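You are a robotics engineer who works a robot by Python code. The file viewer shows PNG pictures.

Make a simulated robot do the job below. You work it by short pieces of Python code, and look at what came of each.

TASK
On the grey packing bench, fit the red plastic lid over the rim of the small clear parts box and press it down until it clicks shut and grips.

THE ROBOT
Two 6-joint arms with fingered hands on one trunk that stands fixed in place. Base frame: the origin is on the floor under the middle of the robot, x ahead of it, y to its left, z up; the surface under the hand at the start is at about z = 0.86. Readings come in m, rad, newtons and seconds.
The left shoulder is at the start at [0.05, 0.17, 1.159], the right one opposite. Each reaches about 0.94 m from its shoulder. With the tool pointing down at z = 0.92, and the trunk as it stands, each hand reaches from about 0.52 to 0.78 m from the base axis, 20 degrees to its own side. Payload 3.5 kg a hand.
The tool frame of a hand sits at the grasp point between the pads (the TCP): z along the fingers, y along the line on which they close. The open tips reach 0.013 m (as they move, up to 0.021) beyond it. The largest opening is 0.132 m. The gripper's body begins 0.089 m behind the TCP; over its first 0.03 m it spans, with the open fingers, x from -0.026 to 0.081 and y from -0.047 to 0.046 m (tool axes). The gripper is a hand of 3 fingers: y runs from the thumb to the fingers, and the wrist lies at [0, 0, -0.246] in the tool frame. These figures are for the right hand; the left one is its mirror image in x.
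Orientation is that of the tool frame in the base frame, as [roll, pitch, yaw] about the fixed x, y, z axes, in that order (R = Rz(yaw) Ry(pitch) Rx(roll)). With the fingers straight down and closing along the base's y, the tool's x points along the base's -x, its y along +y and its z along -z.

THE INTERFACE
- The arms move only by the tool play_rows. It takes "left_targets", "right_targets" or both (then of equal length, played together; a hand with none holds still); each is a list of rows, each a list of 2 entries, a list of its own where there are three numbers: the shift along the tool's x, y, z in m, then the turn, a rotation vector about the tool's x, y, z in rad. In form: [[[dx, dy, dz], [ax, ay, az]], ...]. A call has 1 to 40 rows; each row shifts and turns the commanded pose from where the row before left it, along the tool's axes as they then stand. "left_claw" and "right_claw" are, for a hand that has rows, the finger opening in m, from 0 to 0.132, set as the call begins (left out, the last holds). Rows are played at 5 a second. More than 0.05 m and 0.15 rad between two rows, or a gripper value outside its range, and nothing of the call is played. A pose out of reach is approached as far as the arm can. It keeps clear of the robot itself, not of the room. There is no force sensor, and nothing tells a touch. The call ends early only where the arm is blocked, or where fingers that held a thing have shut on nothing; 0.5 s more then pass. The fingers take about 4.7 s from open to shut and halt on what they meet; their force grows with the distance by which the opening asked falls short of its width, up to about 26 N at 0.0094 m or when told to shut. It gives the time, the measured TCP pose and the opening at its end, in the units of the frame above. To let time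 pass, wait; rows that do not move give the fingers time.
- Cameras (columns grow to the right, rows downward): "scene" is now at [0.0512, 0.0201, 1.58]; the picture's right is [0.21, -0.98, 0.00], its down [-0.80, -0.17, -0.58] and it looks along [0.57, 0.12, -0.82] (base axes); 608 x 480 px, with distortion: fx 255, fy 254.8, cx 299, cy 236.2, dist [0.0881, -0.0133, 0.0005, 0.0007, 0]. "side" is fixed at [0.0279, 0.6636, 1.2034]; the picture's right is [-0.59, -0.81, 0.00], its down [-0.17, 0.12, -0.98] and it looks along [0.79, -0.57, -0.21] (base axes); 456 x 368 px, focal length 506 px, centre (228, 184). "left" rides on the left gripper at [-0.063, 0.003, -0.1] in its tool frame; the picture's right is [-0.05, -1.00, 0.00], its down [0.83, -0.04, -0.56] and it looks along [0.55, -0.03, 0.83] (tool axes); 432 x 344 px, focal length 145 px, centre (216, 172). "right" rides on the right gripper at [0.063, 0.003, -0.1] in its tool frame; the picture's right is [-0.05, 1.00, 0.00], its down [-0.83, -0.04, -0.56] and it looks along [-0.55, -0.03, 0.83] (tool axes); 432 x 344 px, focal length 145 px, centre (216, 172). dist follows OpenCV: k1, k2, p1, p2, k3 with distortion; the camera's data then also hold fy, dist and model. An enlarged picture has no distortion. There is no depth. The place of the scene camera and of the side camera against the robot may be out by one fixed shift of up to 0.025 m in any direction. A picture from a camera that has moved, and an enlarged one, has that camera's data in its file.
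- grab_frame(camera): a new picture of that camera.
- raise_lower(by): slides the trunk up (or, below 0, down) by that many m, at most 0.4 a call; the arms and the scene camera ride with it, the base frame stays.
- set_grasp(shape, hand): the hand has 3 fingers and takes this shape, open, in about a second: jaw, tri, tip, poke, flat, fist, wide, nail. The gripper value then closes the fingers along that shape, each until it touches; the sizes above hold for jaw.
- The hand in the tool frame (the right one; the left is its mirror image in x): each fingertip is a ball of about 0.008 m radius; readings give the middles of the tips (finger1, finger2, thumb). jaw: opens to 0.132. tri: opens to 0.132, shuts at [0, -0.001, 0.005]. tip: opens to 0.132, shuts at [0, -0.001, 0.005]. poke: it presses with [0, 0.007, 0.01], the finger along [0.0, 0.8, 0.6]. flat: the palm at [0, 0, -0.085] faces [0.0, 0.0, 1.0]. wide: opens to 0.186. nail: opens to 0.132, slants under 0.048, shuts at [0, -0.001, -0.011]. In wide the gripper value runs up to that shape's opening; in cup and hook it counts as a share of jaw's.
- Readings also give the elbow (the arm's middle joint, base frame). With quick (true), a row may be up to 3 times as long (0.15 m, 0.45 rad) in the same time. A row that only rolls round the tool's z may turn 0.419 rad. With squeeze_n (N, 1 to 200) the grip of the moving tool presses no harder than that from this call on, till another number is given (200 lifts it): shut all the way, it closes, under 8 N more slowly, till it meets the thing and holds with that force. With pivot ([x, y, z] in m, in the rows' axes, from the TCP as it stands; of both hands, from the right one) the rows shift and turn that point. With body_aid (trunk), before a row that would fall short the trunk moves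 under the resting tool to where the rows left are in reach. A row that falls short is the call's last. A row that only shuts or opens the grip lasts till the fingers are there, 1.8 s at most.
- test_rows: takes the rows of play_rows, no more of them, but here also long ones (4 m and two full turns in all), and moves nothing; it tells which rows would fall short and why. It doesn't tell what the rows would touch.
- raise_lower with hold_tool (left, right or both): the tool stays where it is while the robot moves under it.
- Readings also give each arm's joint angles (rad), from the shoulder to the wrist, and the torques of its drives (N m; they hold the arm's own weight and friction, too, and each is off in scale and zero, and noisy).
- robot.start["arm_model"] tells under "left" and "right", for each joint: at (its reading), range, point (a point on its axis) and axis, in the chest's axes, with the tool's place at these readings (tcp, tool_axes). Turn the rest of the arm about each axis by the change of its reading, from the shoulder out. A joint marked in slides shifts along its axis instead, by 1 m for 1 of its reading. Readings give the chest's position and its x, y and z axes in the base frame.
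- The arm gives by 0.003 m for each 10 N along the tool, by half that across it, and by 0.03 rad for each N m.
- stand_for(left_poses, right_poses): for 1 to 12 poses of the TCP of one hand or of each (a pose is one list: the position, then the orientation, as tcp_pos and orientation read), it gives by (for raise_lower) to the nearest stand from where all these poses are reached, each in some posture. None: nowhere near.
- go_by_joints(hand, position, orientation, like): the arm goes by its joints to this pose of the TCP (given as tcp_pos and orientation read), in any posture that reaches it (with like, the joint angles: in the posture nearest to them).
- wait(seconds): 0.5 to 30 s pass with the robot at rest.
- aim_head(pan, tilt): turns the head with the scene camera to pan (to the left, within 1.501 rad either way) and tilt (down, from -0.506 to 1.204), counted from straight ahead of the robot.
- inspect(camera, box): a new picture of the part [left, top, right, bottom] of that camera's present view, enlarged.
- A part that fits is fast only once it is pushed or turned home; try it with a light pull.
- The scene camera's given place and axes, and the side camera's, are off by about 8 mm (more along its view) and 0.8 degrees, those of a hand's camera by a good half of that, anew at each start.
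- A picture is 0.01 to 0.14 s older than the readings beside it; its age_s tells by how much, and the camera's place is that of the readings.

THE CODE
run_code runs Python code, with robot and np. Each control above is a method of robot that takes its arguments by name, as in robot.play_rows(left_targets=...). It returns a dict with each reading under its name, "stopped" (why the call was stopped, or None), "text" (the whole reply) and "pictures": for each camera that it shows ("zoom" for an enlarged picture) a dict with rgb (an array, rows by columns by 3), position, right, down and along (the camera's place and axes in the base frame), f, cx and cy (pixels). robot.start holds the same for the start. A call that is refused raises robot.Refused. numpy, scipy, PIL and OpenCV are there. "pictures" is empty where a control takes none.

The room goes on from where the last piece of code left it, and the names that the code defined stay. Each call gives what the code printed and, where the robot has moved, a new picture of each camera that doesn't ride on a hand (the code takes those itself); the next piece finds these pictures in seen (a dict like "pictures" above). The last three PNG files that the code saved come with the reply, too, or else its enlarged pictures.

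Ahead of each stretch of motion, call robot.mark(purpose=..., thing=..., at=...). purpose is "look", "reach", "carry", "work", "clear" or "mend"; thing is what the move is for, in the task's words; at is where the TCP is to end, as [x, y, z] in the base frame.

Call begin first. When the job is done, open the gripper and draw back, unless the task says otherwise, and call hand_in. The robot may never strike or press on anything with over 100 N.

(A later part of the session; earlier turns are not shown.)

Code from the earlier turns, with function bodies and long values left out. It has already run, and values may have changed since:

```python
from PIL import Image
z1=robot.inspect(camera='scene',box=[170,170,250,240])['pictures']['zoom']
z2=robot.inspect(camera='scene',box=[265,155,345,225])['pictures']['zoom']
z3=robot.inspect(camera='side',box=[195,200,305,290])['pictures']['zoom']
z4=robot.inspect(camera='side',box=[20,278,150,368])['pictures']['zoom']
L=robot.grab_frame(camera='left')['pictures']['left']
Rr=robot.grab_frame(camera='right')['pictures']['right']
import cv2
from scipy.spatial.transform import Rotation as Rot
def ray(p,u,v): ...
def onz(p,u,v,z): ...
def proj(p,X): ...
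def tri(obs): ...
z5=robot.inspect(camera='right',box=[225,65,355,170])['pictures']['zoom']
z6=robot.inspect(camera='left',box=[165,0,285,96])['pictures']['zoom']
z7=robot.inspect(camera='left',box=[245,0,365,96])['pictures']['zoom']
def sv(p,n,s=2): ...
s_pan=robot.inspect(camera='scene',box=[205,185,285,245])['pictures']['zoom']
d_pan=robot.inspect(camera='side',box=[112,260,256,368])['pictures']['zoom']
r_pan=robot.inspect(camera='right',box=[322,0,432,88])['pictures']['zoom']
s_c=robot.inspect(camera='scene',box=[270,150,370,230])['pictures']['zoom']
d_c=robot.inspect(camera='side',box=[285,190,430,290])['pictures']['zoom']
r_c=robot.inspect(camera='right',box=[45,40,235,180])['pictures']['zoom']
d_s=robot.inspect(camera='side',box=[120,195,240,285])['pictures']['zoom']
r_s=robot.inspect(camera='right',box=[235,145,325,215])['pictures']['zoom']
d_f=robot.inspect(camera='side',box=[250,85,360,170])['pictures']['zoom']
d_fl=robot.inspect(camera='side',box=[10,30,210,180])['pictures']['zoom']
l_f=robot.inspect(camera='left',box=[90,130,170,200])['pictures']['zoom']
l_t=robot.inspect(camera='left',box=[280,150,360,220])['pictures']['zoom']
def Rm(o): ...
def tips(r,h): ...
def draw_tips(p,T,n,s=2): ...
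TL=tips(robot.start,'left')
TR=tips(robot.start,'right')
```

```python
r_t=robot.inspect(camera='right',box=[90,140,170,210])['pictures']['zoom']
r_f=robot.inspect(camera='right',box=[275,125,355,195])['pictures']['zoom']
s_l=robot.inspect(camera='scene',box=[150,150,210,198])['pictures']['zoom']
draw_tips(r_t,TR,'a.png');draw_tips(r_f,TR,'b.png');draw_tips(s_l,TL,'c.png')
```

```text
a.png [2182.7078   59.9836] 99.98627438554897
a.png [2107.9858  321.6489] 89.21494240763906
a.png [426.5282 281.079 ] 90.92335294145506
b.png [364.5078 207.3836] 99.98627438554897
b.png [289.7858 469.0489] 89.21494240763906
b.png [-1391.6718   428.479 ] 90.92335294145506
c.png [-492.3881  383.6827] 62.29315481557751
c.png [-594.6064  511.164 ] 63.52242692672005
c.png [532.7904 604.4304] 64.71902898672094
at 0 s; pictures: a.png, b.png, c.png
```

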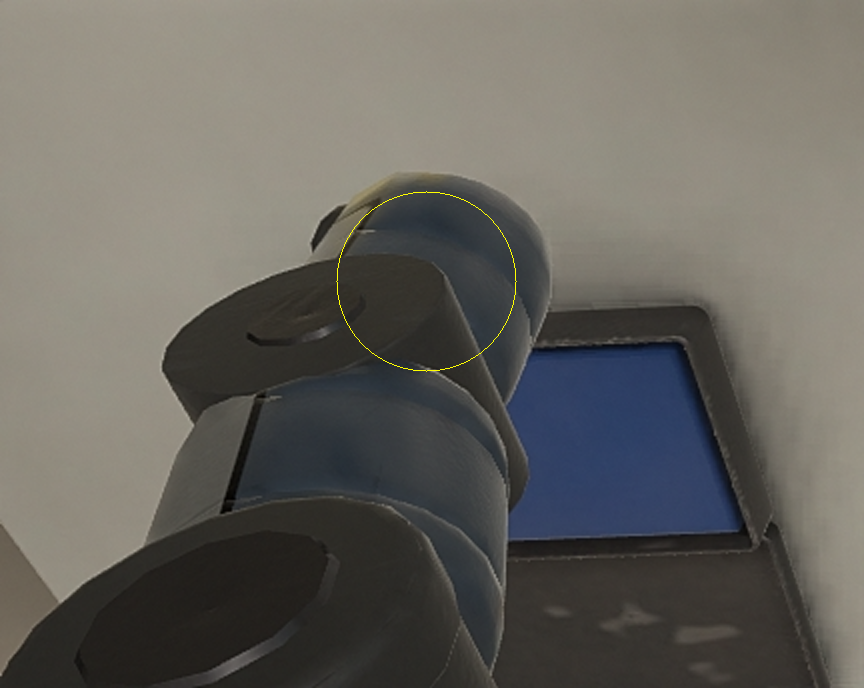

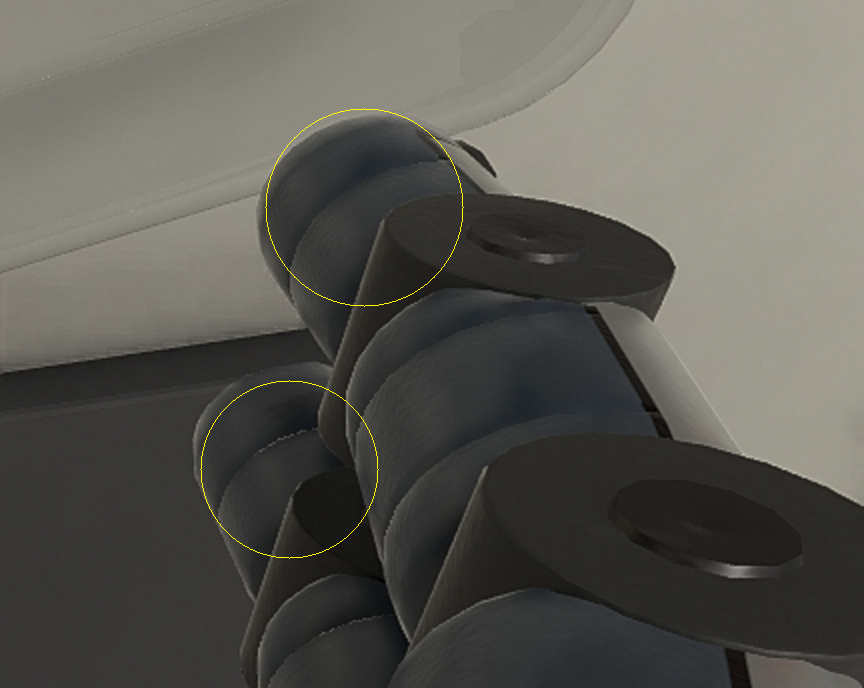

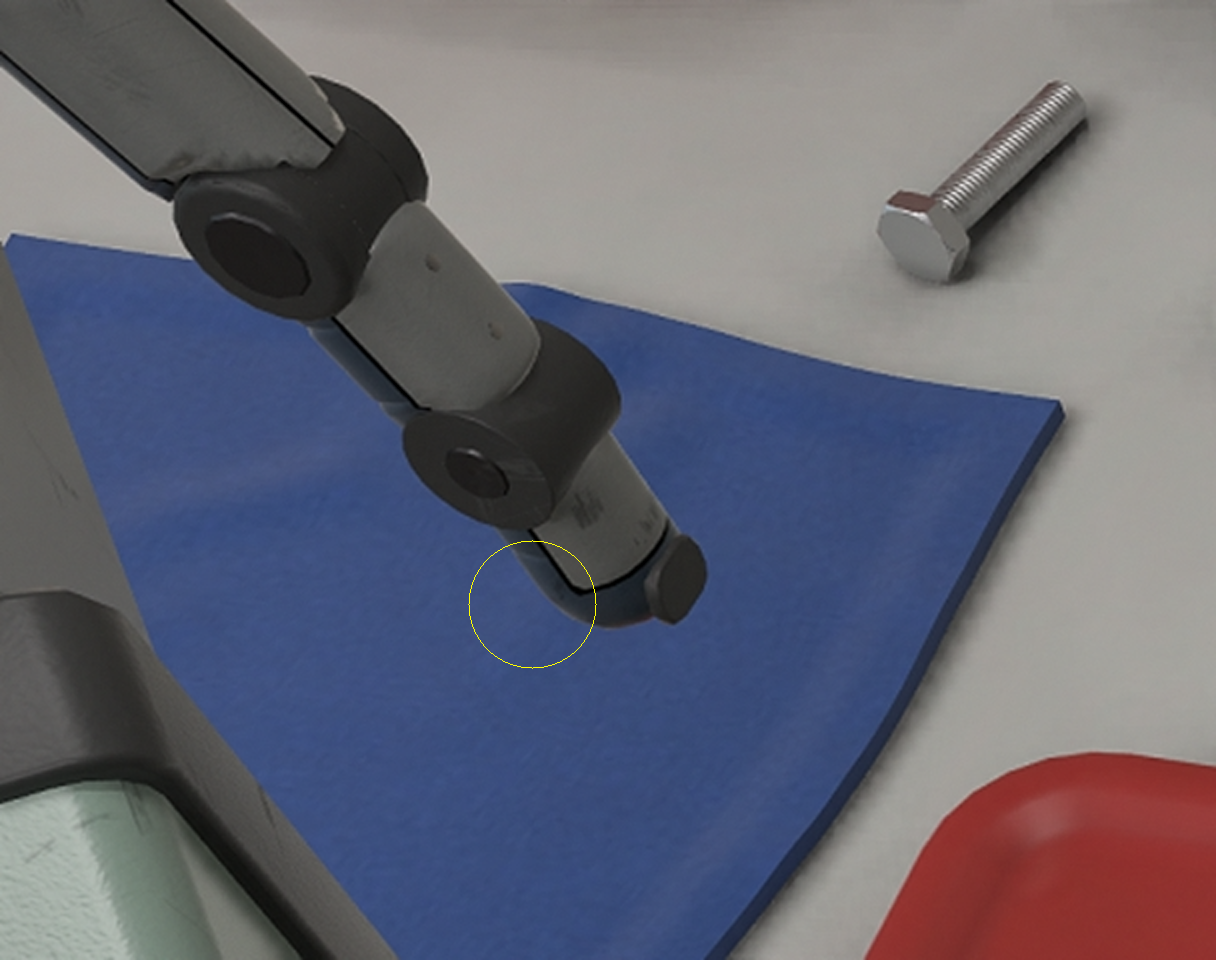

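```python
from scipy.optimize import least_squares
for p in [z1,z2,s_pan,s_c,s_l]: p['cam']='scene'
for p in [z3,z4,d_pan,d_c,d_s,d_f,d_fl]: p['cam']='side'
for p in [z5,r_pan,r_c,r_s,r_t,r_f,Rr]: p['cam']='right'
for p in [z6,z7,l_f,l_t,L]: p['cam']='left'
CAMS=['scene','side','left','right']
corr={c:np.zeros(6) for c in CAMS}
def C(p,cr=None):
    c=(cr or corr)[p['cam']]
    A=np.c_[p['right'],p['down'],p['along']]
    U,_,Vt=np.linalg.svd(A);A=U@Vt
    B=A@Rot.from_rotvec(c[3:]).as_matrix()
    q=dict(p);q['position']=p['position']+A@c[:3];q['right'],q['down'],q['along']=B.T
    return q
pts={
'pFL':('pan',[(s_pan,331,289),(d_pan,45,415),(z7,121,33)]),
'pFR':('pan',[(s_pan,970,352),(d_pan,620,227),(z7,780,22),(r_pan,223,640)]),
'pNL':('pan',[(s_pan,215,585),(d_pan,268,587),(z7,71,503)]),
'pNR':('pan',[(s_pan,889,655),(d_pan,868,357),(z7,616,496),(r_pan,424,26)]),
'f1':('pan',[(s_pan,551,406),(d_pan,365,377),(z7,350,204),(r_pan,788,391)]),
'f2':('pan',[(s_pan,693,421),(d_pan,493,334),(z7,486,202),(r_pan,599,418)]),
'f3':('pan',[(s_pan,711,484),(d_pan,570,352),(z7,494,297),(r_pan,604,305)]),
'f4':('pan',[(s_pan,643,532),(d_pan,570,393),(z7,428,376),(r_pan,727,178)]),
'f5':('pan',[(s_pan,486,485),(d_pan,398,431),(z7,291,337)]),
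'wFL':('tab',[(s_c,715,686),(d_c,44,465),(r_c,820,369)]),
'wFR':('tab',[(s_c,1128,733),(d_c,316,382),(r_c,540,401)]),
'wNL':('tab',[(s_c,695,877),(d_c,236,540),(r_c,805,159)]),
'wNR':('tab',[(s_c,1127,927),(d_c,508,446),(r_c,480,202)]),
'yFL':('tab',[(d_c,432,351),(r_c,413,410)]),
'yFR':('tab',[(d_c,692,293),(r_c,134,405)]),
'yNL':('tab',[(d_c,607,415),(r_c,359,213)]),
'yNR':('tab',[(d_c,869,351),(r_c,33,207)]),
'sFL':('slab',[(s_c,135,112),(d_s,89,363)]),
'sFR':('slab',[(s_c,616,136),(d_s,594,238),(r_s,160,564)]),
'sNL':('slab',[(s_c,97,322),(d_s,331,472)]),
'sNR':('slab',[(s_c,608,350),(d_s,850,324),(r_s,143,252)]),
}
def ntips(r,h):
    t=np.array([[0.012,0.074,0.005],[-0.012,0.074,0.005],[0,-0.0748,0.0043]])
    if h=='left': t[:,0]*=-1
    return np.array(r[h+'_tcp_pos'])+t@Rm(r[h+'_orientation']).T
TL=ntips(robot.start,'left');TR=ntips(robot.start,'right')
known=[(d_f,237,621,TR[0]),(d_f,160,607,TR[1]),(d_f,682,549,TR[2]),(d_fl,141,566,TL[1]),(d_fl,804,503,TL[2]),(s_c,560,191,TR[0]),(s_l,607,558,TL[2])]
sil=[(l_f,[(420,137),(470,150),(510,180),(535,215),(542,255)],TL[0],0),(l_f,[(520,391),(560,404),(588,435),(601,480)],TL[1],0),
(l_t,[(385,152),(330,158),(280,182),(250,215),(242,255)],TL[2],1),(r_t,[(420,173),(470,180),(515,207),(543,245),(552,285)],TR[2],1),
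(r_f,[(380,114),(330,124),(290,150),(265,185),(257,220)],TR[0],0),(r_f,[(290,362),(240,379),(207,408),(193,450)],TR[1],0)]
def BA(verbose=True):
    global corr,P3,zs
    names=list(pts);X0=np.array([tri([(p,u/2,v/2) for p,u,v in pts[n][1]])[0] for n in names])
    G=['tab','pan','slab']
    def unpack(x):
        cr={c:x[6*i:6*i+6] for i,c in enumerate(CAMS)}
        return cr,x[24:27],x[27:29],x[29:].reshape(-1,3)
    def res(x):
        cr,zs,rad,X=unpack(x);r=[];cache={}
        def CC(p):
            if id(p) not in cache: cache[id(p)]=C(p,cr)
            return cache[id(p)]
        def perp(p,u,v,Xp):
            q=CC(p);z=(Xp-q['position'])@q['along']
            return (proj(q,Xp)[0]-np.array([u/2,v/2]))*z/q['f']
        for n,Xp in zip(names,X):
            for p,u,v in pts[n][1]: r+=list(perp(p,u,v,Xp)/(0.0008 if pts[n][0]=='slab' else 0.0004))
            if pts[n][0] in G: r.append((Xp[2]-zs[G.index(pts[n][0])])/0.0003)
        for p,u,v,Xp in known: r+=list(perp(p,u,v,Xp)/0.0008)
        for p,uvs,Xp,k in sil:
            for u,v in uvs:
                o,d=ray(CC(p),u/2,v/2);r.append((np.linalg.norm(np.cross(Xp-o,d))-rad[k])/0.0006)
        r+=list((rad-[0.008,0.0088])/0.0004)
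        for c in CAMS:
            s=(0.015,0.014) if c in('scene','side') else (0.005,0.008)
            r+=list(cr[c][:3]/s[0])+list(cr[c][3:]/s[1])
        return np.array(r)
    x0=np.r_[np.zeros(24),0.86,0.866,0.88,0.008,0.0088,X0.ravel()]
    s=least_squares(res,x0,x_scale=0.001)
    corr,zs,rad,X=unpack(s.x);P3=dict(zip(names,X))
    cov=np.sqrt(np.diag(np.linalg.inv(s.jac.T@s.jac)))
    if verbose:
        print(corr,zs,rad,'rms',np.sqrt(np.mean(s.fun**2)),np.abs(s.fun).max());print(cov[24:35])
        for n in names: print(n,P3[n])
BA()
```

```text
{'scene': array([-0.0099,  0.009 , -0.0064,  0.0004,  0.0046,  0.006 ]), 'side': array([-0.0032,  0.0087, -0.0175, -0.001 , -0.008 , -0.0057]), 'left': array([-0.0099, -0.004 ,  0.0005,  0.0019,  0.0087, -0.0025]), 'right': array([-0.0001,  0.0006, -0.0015, -0.0014, -0.0032, -0.0003])} [0.8609 0.8672 0.8809] [0.0077 0.0087] rms 0.45294980630632187 1.973128254181403
[0.0007 0.0006 0.0009 0.0003 0.0003 0.0009 0.0005 0.0007 0.0007 0.0005
 0.0006]
pFL [0.6322 0.4232 0.867 ]
pFR [0.6436 0.2638 0.8669]
pNL [0.5389 0.4163 0.867 ]
pNR [0.5503 0.2572 0.8669]
f1 [0.606  0.3573 0.8675]
f2 [0.6084 0.3223 0.8674]
f3 [0.5906 0.3123 0.8673]
f4 [0.5734 0.3235 0.8674]
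f5 [0.5794 0.3641 0.8675]
wFL [0.6895 0.0456 0.861 ]
wFR [ 0.6963 -0.0811  0.8609]
wNL [0.6135 0.0414 0.8609]
wNR [ 0.6204 -0.085   0.8609]
yFL [ 0.6975 -0.1397  0.8608]
yFR [ 0.6882 -0.2663  0.8609]
yNL [ 0.6212 -0.1337  0.8609]
yNR [ 0.6123 -0.2604  0.8609]
sFL [0.8978 0.2805 0.8809]
sFR [0.9187 0.1129 0.8809]
sNL [0.7905 0.2673 0.8809]
sNR [0.811  0.0996 0.8809]
at 0 s; pictures: none, as the robot has not moved
```

```python
def insp(cam,box):
    p=robot.inspect(camera=cam,box=[int(b) for b in box])['pictures']['zoom'];p['cam']=cam;return p
def enh(p,n,s=2,lo=80,hi=175):
    im=np.clip((p['rgb'].astype(float)-lo)/(hi-lo),0,1)*255
    im=cv2.resize(im.astype(np.uint8),None,fx=s,fy=s,interpolation=cv2.INTER_CUBIC)
    if n: Image.fromarray(im).save(n)
    return im
s_b=insp('scene',[276,172,332,216]); d_b=insp('side',[203,212,297,284])
enh(s_b,'a.png');enh(d_b,'b.png',3);enh(z5,'c.png',3)
```

```text
at 0 s; pictures: a.png, b.png, c.png
```

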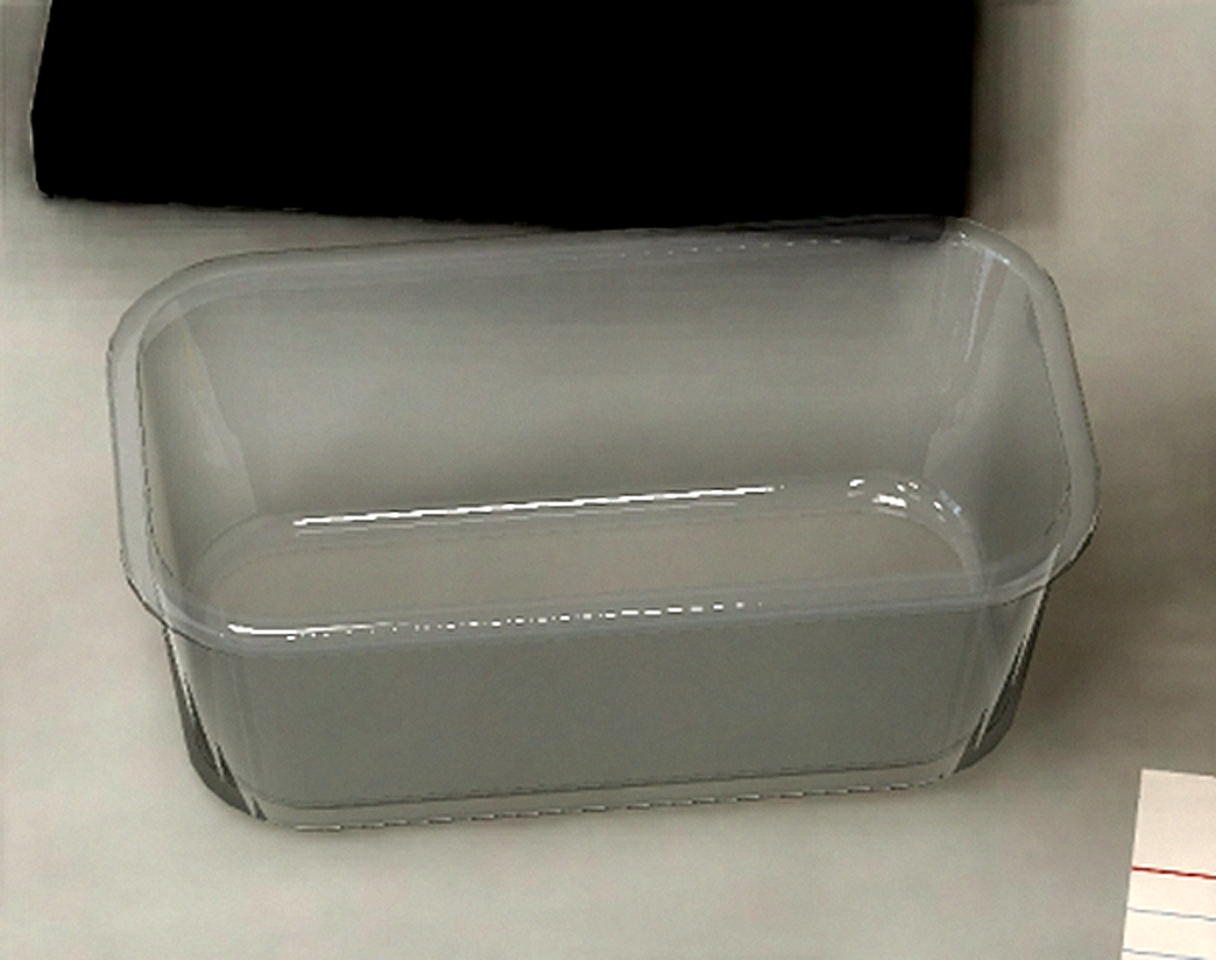

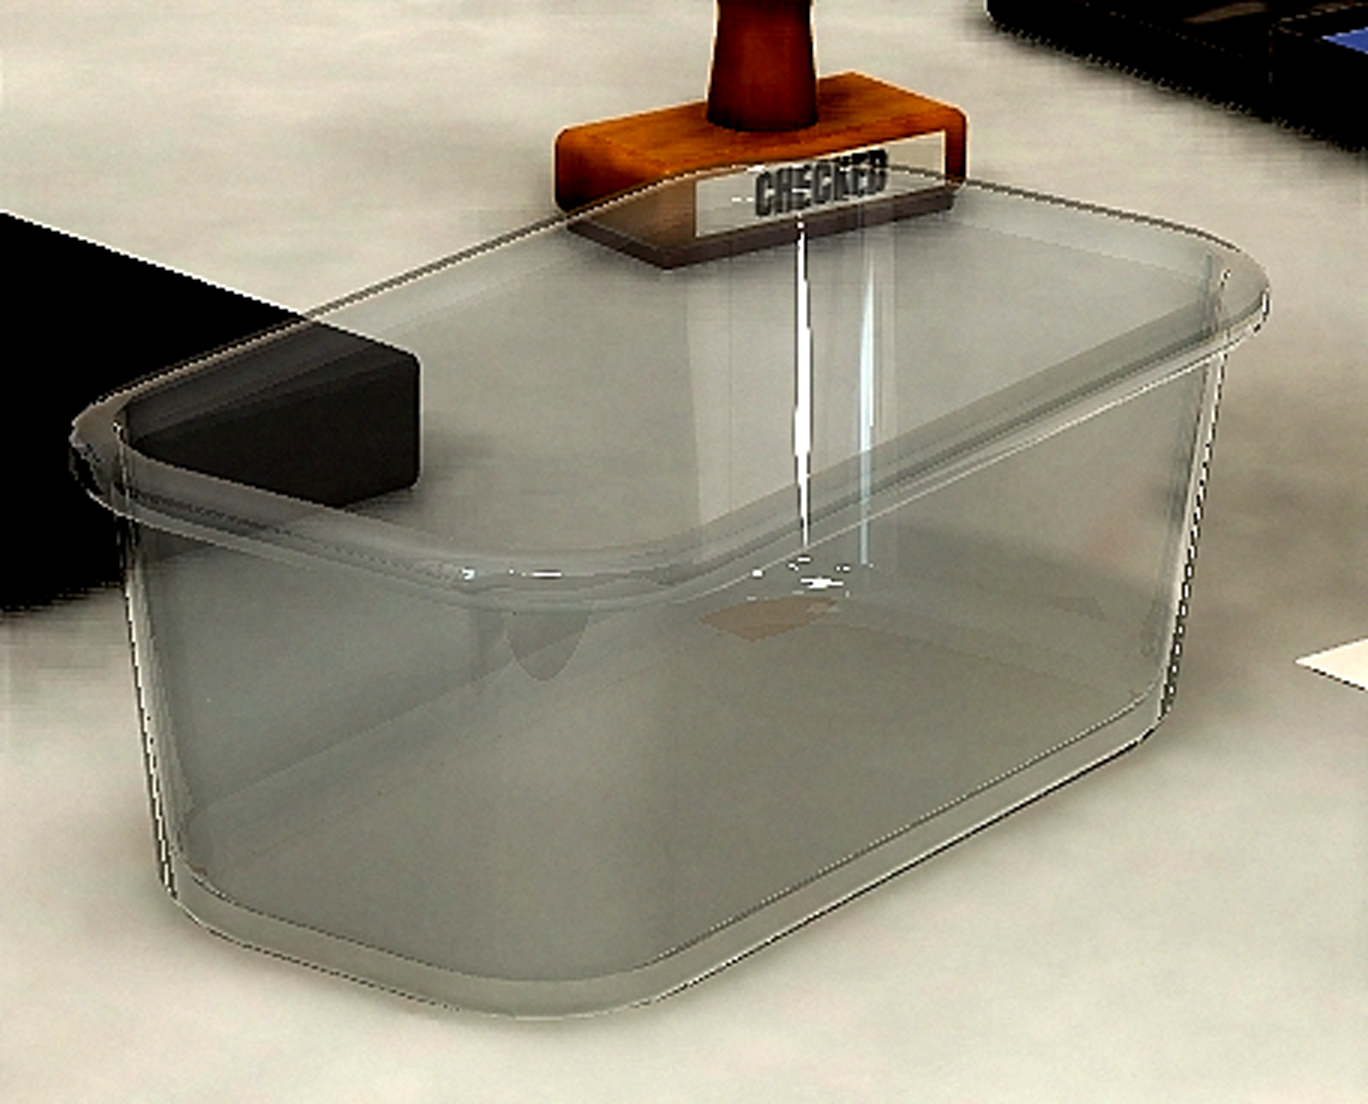

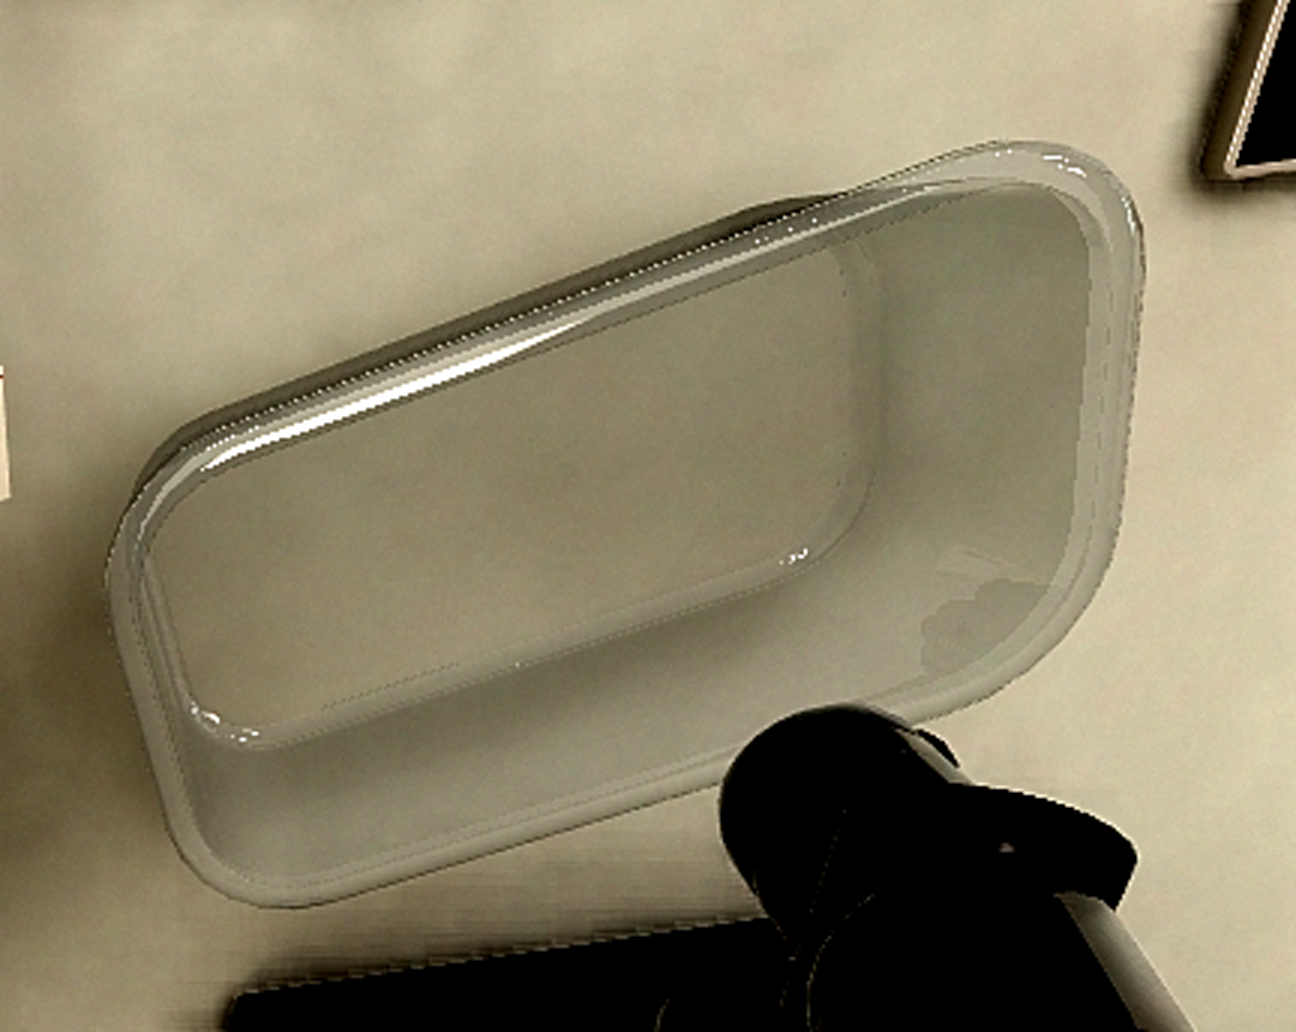

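```python
from scipy.spatial import ConvexHull
def rrect(a,b,r,n=12):
    out=[]
    for k,(sx,sy) in enumerate([(1,1),(-1,1),(-1,-1),(1,-1)]):
        t=np.linspace(0,np.pi/2,n)+k*np.pi/2
        out.append(np.c_[sx*(a-r)+r*np.cos(t),sy*(b-r)+r*np.sin(t)])
    return np.vstack(out)
def solid(a,b,r,prof):
    return np.vstack([np.c_[rrect(a-i,b-i,r-i),np.full(48,z)] for i,z in prof])
def place(M,pos,rv): return M@Rot.from_euler('xyz',rv).as_matrix().T+pos
def sildist(q,X,uv):
    h=ConvexHull(proj(q,X));d=(np.array(uv)@h.equations[:,:2].T+h.equations[:,2]).max(1)
    return d*((X.mean(0)-q['position'])@q['along'])/q['f']
def rimM(a,b,r,t): return solid(a,b,r,[(t*(1-np.cos(w)),-t+t*np.sin(w)) for w in np.linspace(-np.pi/2,np.pi/2,9)])
bo=[(s_b,np.array([(108,370),(114,470),(122,560),(140,598),(190,638),(260,655),(600,630),(960,605),(1050,580),(1088,542),(1100,490),(1080,390),(1058,295),(1015,240),(950,217),(800,221),(500,237),(260,252),(180,273),(125,318)])/2),
(d_b,np.array([(70,440),(100,402),(300,316),(540,224),(690,171),(790,161),(900,167),(1050,197),(1190,229),(1250,260),(1270,295),(1255,335),(1100,415),(900,510),(700,597),(560,613),(400,590),(200,540),(100,500)])/3),
(z5,np.array([(106,585),(125,520),(180,455),(400,366),(700,254),(900,172),(1010,141),(1090,158),(1135,210),(1145,270),(1132,420),(1115,560),(1065,640),(980,700),(700,797),(500,854),(340,900),(270,906),(200,878),(165,820),(130,690)])/3)]
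def fb(x): 
    X=place(rimM(*x[4:8]),x[:3],[0,0,x[3]])
    return np.concatenate([sildist(C(p),X,uv) for p,uv in bo])
s=least_squares(fb,[0.71,0.14,0.917,-1.27,0.085,0.045,0.02,0.002],x_scale=0.001);BOX=s.x
print('box',BOX,np.degrees(BOX[3]),np.std(s.fun),np.abs(s.fun).max())
def redmask(p):
    im=cv2.GaussianBlur(p['rgb'],(0,0),0.7).astype(float)
    return ((im[...,0]>1.45*im[...,1]+3)&(im[...,0]>1.45*im[...,2]+3)).astype(np.uint8)
def redcont(p,step=4):
    m=redmask(p);cs,_=cv2.findContours(m,cv2.RETR_EXTERNAL,cv2.CHAIN_APPROX_NONE)
    c=max(cs,key=cv2.contourArea)[:,0,:].astype(float);H,W=m.shape
    c=c[(c[:,0]>2)&(c[:,0]<W-3)&(c[:,1]>2)&(c[:,1]<H-3)]
    return c[::step]+0.5
def lidM(a,b,r,h,t): return solid(a,b,r,[(0,-h)]+[(t*(1-np.cos(w)),-t+t*np.sin(w)) for w in np.linspace(0,np.pi/2,6)])
c1=redcont(z1);c1=c1[~((c1[:,1]>378)&(c1[:,0]>148)&(c1[:,0]<260))]
lo_=[(z1,c1),(z4,redcont(z4)),(z6,redcont(z6)),(d_pan,redcont(d_pan))]
ZT=0.8606
def fl(x):
    X=place(lidM(x[4],x[5],x[6],x[2]-ZT,x[7]),x[:3],[0,0,x[3]])
    return np.concatenate([sildist(C(p),X,uv) for p,uv in lo_])
s=least_squares(fl,[0.6,0.49,0.877,0,0.088,0.048,0.025,0.004],x_scale=0.001,loss='soft_l1',f_scale=0.0005);LID=s.x
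print('lid',LID,np.degrees(LID[3]),np.std(s.fun),np.abs(s.fun).max())
def over(p,Xs,n,s=2,e=False):
    im=enh(p,None,s) if e else cv2.resize(p['rgb'],None,fx=s,fy=s,interpolation=cv2.INTER_CUBIC)
    for X,col in zip(Xs,[(0,255,0),(0,255,255),(255,255,0)]):
        uv=proj(C(p),X)*s;h=ConvexHull(uv)
        cv2.polylines(im,[np.round(uv[h.vertices]*16).astype(np.int32)],True,col,1,cv2.LINE_AA,4)
    Image.fromarray(im).save(n)
XL=place(lidM(LID[4],LID[5],LID[6],LID[2]-ZT,LID[7]),LID[:3],[0,0,LID[3]]);XB=place(rimM(*BOX[4:8]),BOX[:3],[0,0,BOX[3]])
over(z1,[XL],'a.png');over(z4,[XL],'b.png');over(d_b,[XB],'c.png')
```

```text
box [ 0.6954  0.1433  0.9217 -1.2741  0.0813  0.0454  0.0262  0.0037] -72.99989828654685 0.0004041423222011961 0.001234685702554069
lid [0.5869 0.4905 0.888  0.0015 0.086  0.0479 0.03   0.0091] 0.08665067727178843 0.0011130821130761193 0.003307609412162335
at 0 s; pictures: a.png, b.png, c.png
```

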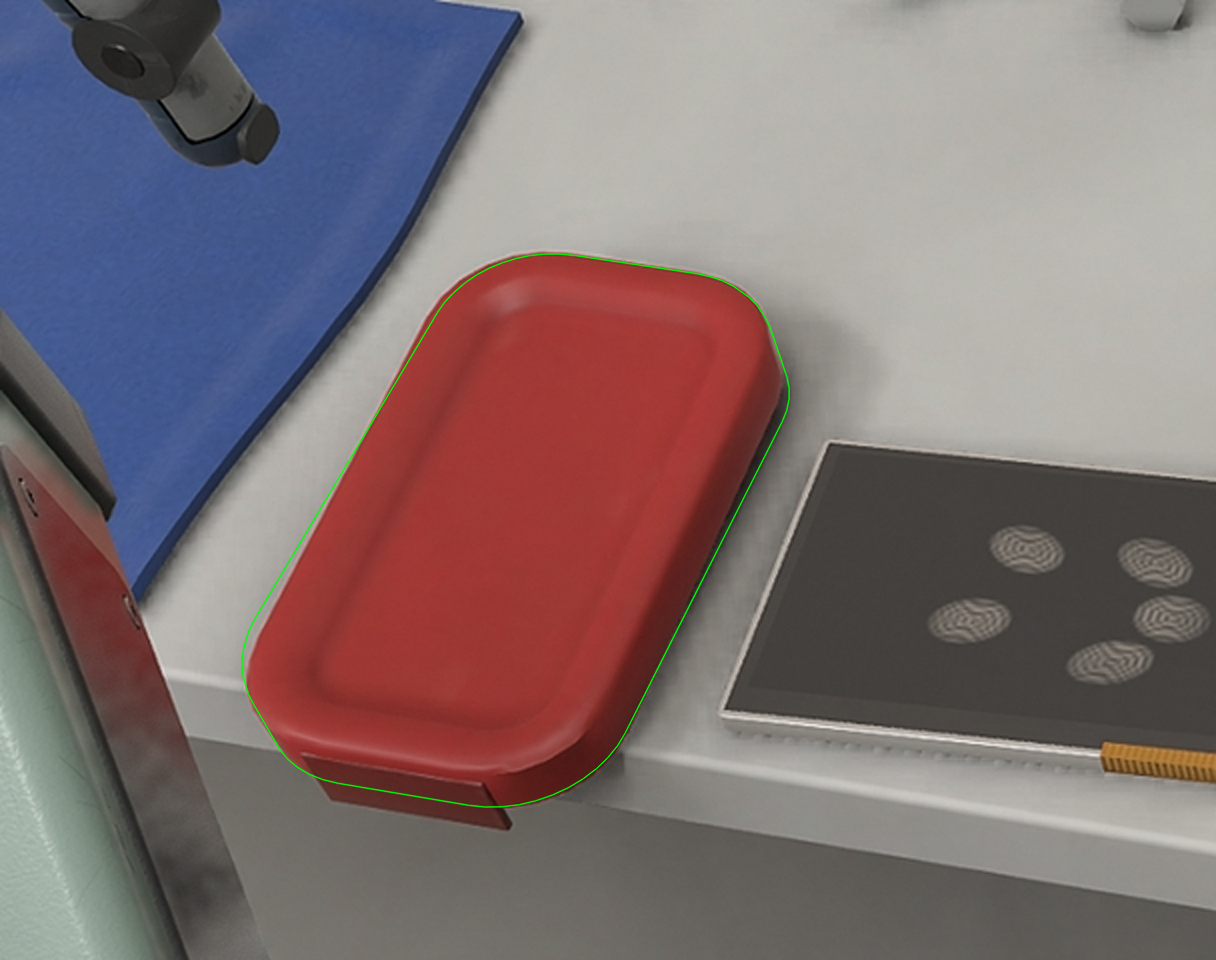

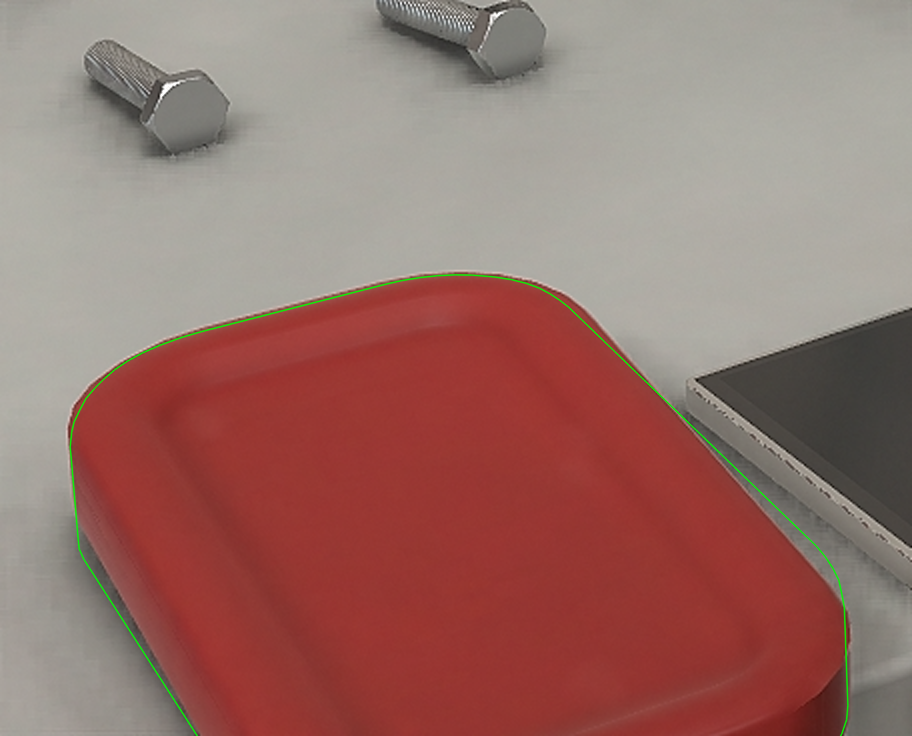

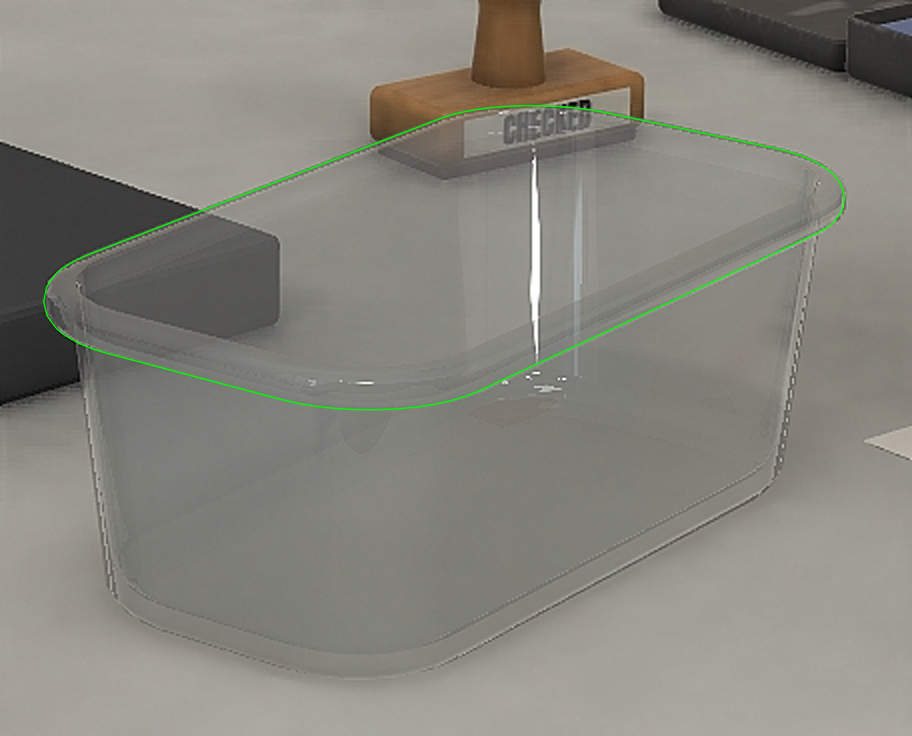

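```python
def fl(x):
    X=place(lidM(*x[6:11]),x[:3],x[3:6])
    return np.concatenate([sildist(C(p),X,uv) for p,uv in lo_])
s=least_squares(fl,[0.587,0.49,0.885,0,0,0,0.086,0.048,0.028,0.02,0.005],x_scale=0.001,loss='soft_l1',f_scale=0.0005);LID=s.x
print('lid',LID,np.degrees(LID[3:6]),np.std(s.fun),np.abs(s.fun).max())
XL=place(lidM(*LID[6:11]),LID[:3],LID[3:6]);print(XL.min(0),XL.max(0))
over(z1,[XL],'a.png');over(z4,[XL],'b.png')
s_tab=insp('scene',[178,205,222,240]);sv(s_tab,'c.png')
print('edge',onz(C(z6),0,516/2,ZT),onz(C(z7),863/2,614/2,ZT))
print('cloth',onz(C(z6),66/2,457/2,ZT+0.002),onz(C(z6),53/2,0,ZT+0.002),onz(C(z1),261,8,ZT+0.002))
```

```text
lid [ 0.5851  0.4903  0.8806  0.0043 -0.0722 -0.0015  0.0849  0.0486  0.0307
  0.0158  0.0014] [ 0.2456 -4.1352 -0.0882] 0.00022924785316930934 0.0007728919485813119
[0.5005 0.4416 0.8586] [0.671  0.539  0.8866]
edge [0.5249 0.6064 0.8606] [0.5257 0.1605 0.8606]
cloth [0.5402 0.5848 0.8626] [0.6296 0.5789 0.8626] [0.784  0.5801 0.8626]
at 0 s; pictures: a.png, b.png, c.png
```

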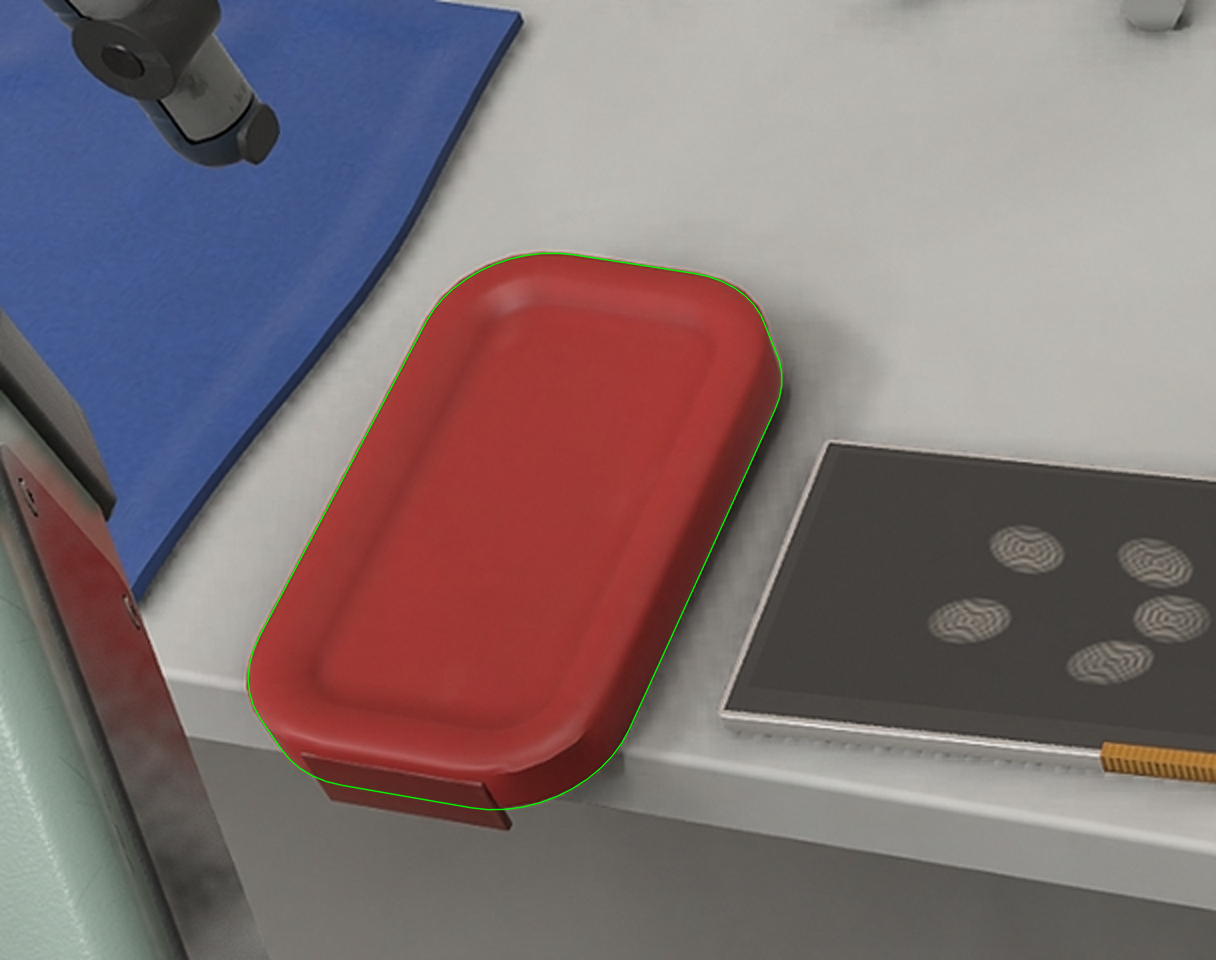

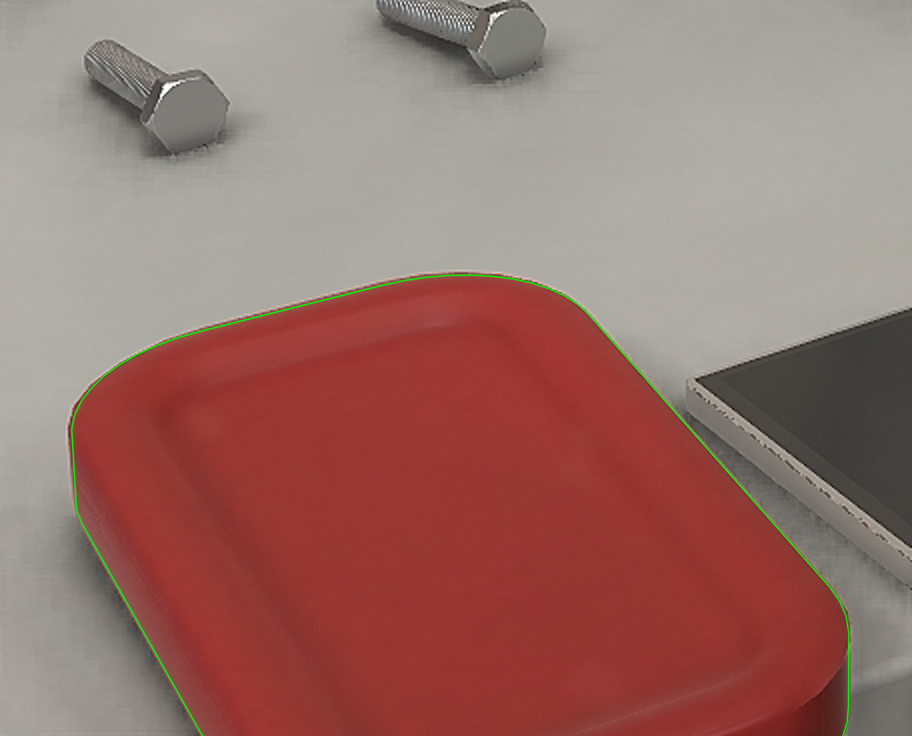

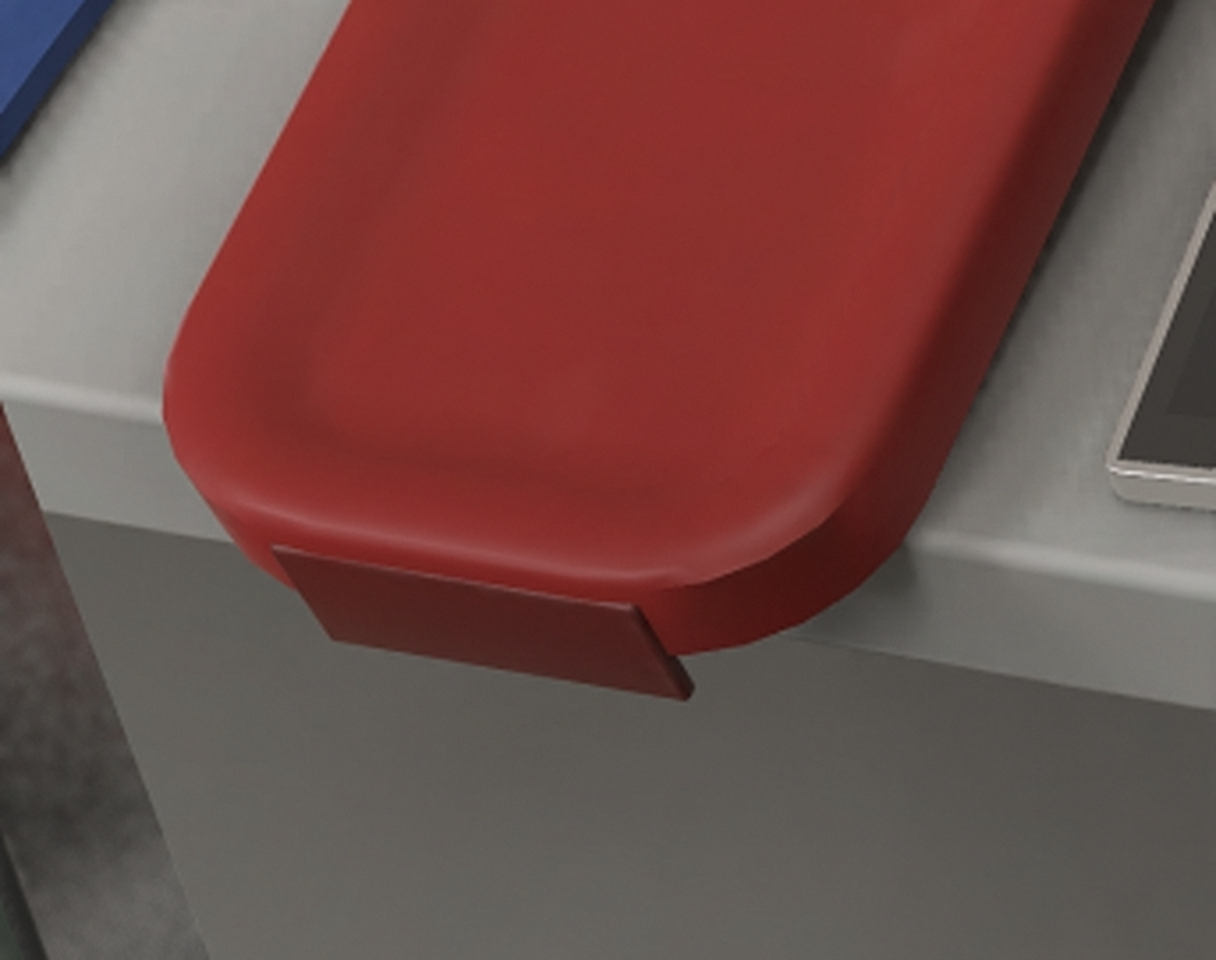

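```python
from scipy.interpolate import CubicSpline
RD=np.diag([-1.,1,-1])
cmd={h:(np.array(robot.start[h+'_tcp_pos']),RD.copy()) for h in('left','right')}
def torows(h,poses):
    p,R=cmd[h];rows=[]
    for q,S in poses:
        rows.append([list(map(float,R.T@(q-p))),list(map(float,Rot.from_matrix(R.T@S).as_rotvec()))]);p,R=q,S
    return rows
def ease(n): 
    t=np.arange(1,n+1)/n; return t*t*(3-2*t)
def bez(P,t):
    P=[np.array(p,float) for p in P]
    while len(P)>1: P=[a*(1-t)+b*t for a,b in zip(P,P[1:])]
    return P[0]
def path(h,ctrl,R1,n,rs=(0,1)):
    p0,R0=cmd[h];ts=np.linspace(0,1,400);B=np.array([bez([p0]+list(ctrl),t) for t in ts])
    sl=np.r_[0,np.cumsum(np.linalg.norm(np.diff(B,axis=0),axis=1))];sl=sl/sl[-1] if sl[-1]>1e-9 else ts
    rv=Rot.from_matrix(R0.T@R1).as_rotvec();out=[]
    for i,e in enumerate(ease(n)):
        w=np.clip(((i+1)/n-rs[0])/(rs[1]-rs[0]),0,1);w=w*w*(3-2*w)
        out.append((bez([p0]+list(ctrl),np.interp(e,sl,ts)),R0@Rot.from_rotvec(rv*w).as_matrix()))
    return out
def show(r,hs=('left',)):
    print('t',r['time_s'],'stopped',r['stopped'],'chest',r['chest position'])
    for h in hs:
        for k in('tcp_pos','orientation','finger_gap','fingertips','joint angles','joint torques'): print(' ',h,k,r[h+'_'+k])
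        print('  cmd',cmd[h][0],'err',np.array(r[h+'_tcp_pos'])-cmd[h][0],Rot.from_matrix(Rm(r[h+'_orientation'])@cmd[h][1].T).as_rotvec())
def play(left=None,right=None,**kw):
    global last
    a={}
    if left: a['left_targets']=torows('left',left)
    if right: a['right_targets']=torows('right',right)
    r=robot.play_rows(**a,**kw)
    if left: cmd['left']=left[-1]
    if right: cmd['right']=right[-1]
    last=r;show(r,[h for h,v in(('left',left),('right',right)) if v]);return r
RL=Rot.from_euler('xyz',[0,LID[4],LID[5]]).as_matrix();nL=RL[:,2]
RG=RL@RD;PG=LID[:3]-0.001*nL
pre=PG+0.04*nL
pl=path('left',[[0.56,0.490,1.09],PG+0.13*nL,pre],RG,11)
pr=path('right',[[0.66,-0.115,1.05]],RD,11)
print(PG,pre,max(np.linalg.norm(r[0]) for r in torows('left',pl)))
print(robot.test_rows(left_targets=torows('left',pl+[(PG,RG)]),right_targets=torows('right',pr+[pr[-1]]))['text'])
RB=Rot.from_euler('z',BOX[3]).as_matrix()@RD
eu=lambda R:list(Rot.from_matrix(R).as_euler('xyz'))
print(robot.stand_for(left_poses=[list(PG)+eu(RG),[0.6954,0.1433,0.91]+eu(RB),[0.6954,0.1433,1.0]+eu(RB)])['text'])
```

```text
[0.5852 0.4903 0.8796] [0.5823 0.4903 0.9194] 0.03652291357547617
every row is in reach
left fingertips at the last pose, as now bent (base frame): [[0.598, 0.564, 0.876], [0.574, 0.564, 0.874], [0.586, 0.415, 0.876]]
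right fingertips at the last pose, as now bent (base frame): [[0.648, -0.041, 1.046], [0.672, -0.041, 1.046], [0.66, -0.19, 1.047]]
by: 0.0
at 0 s; pictures: scene, side
```

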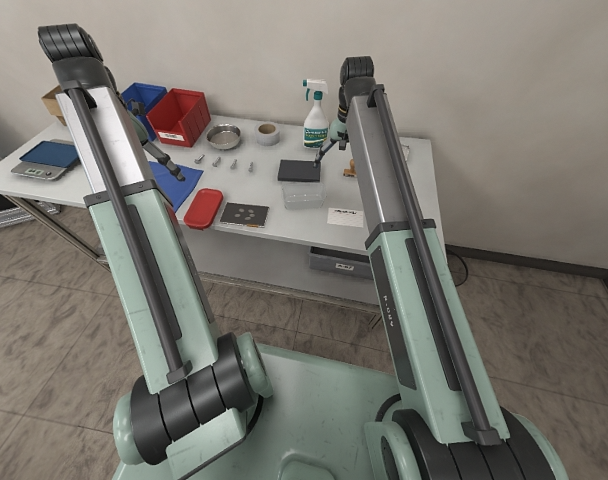

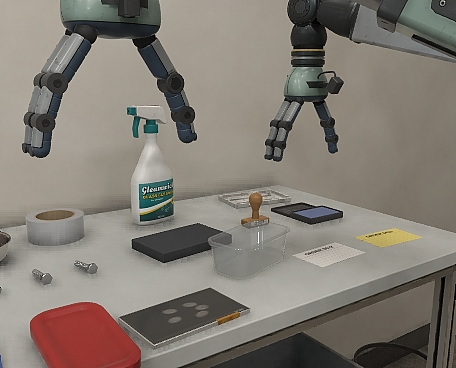

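```python
robot.mark(purpose='reach',thing='red plastic lid',at=[float(v) for v in PG])
r=play(left=pl,right=pr,left_claw=0.108)
def grab(cam):
    p=robot.grab_frame(camera=cam)['pictures'][cam];p['cam']=cam;return p
L1=grab('left');over(L1,[XL],'a.png',3)
d1=insp('side',[0,230,172,368]);over(d1,[XL],'b.png')
R1=grab('right');over(R1,[XB],'c.png',2)
r_pre=r
```

```text
t 3.7 stopped None chest [-0.0002, 0.0012, 1.1589]
  left tcp_pos [0.5832, 0.4886, 0.9206]
  left orientation [3.137, 0.066, 3.141]
  left finger_gap 0.106
  left fingertips [[-0.0119, 0.0615, 0.0049], [0.0121, 0.0621, 0.005], [-0.0007, -0.0627, 0.0045]]
  left joint angles [0.552, 1.585, 0.0, 0.185, 0.031, -1.525, 1.019]
  left joint torques [0.15, 13.72, -0.6, -0.26, 0.03, -0.02, -0.06]
  cmd [0.5823 0.4903 0.9194] err [ 0.0009 -0.0017  0.0012] [0.0046 0.0062 0.0013]
  right tcp_pos [0.6595, -0.1151, 1.0513]
  right orientation [-3.14, -0.001, -3.141]
  right finger_gap 0.1317
  right fingertips [[0.0127, 0.0734, 0.005], [-0.0125, 0.0741, 0.0048], [-0.0002, -0.0748, 0.0047]]
  right joint angles [-0.089, 1.796, 0.0, 0.208, 0.0, -1.796, -1.482]
  right joint torques [-0.26, 16.4, -0.36, 4.78, -0.06, -0.12, -0.16]
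  cmd [ 0.66  -0.115  1.05 ] err [-0.0005 -0.0001  0.0013] [-0.0016  0.001   0.0006]
at 4 s; pictures: scene, side, a.png, b.png, c.png
```

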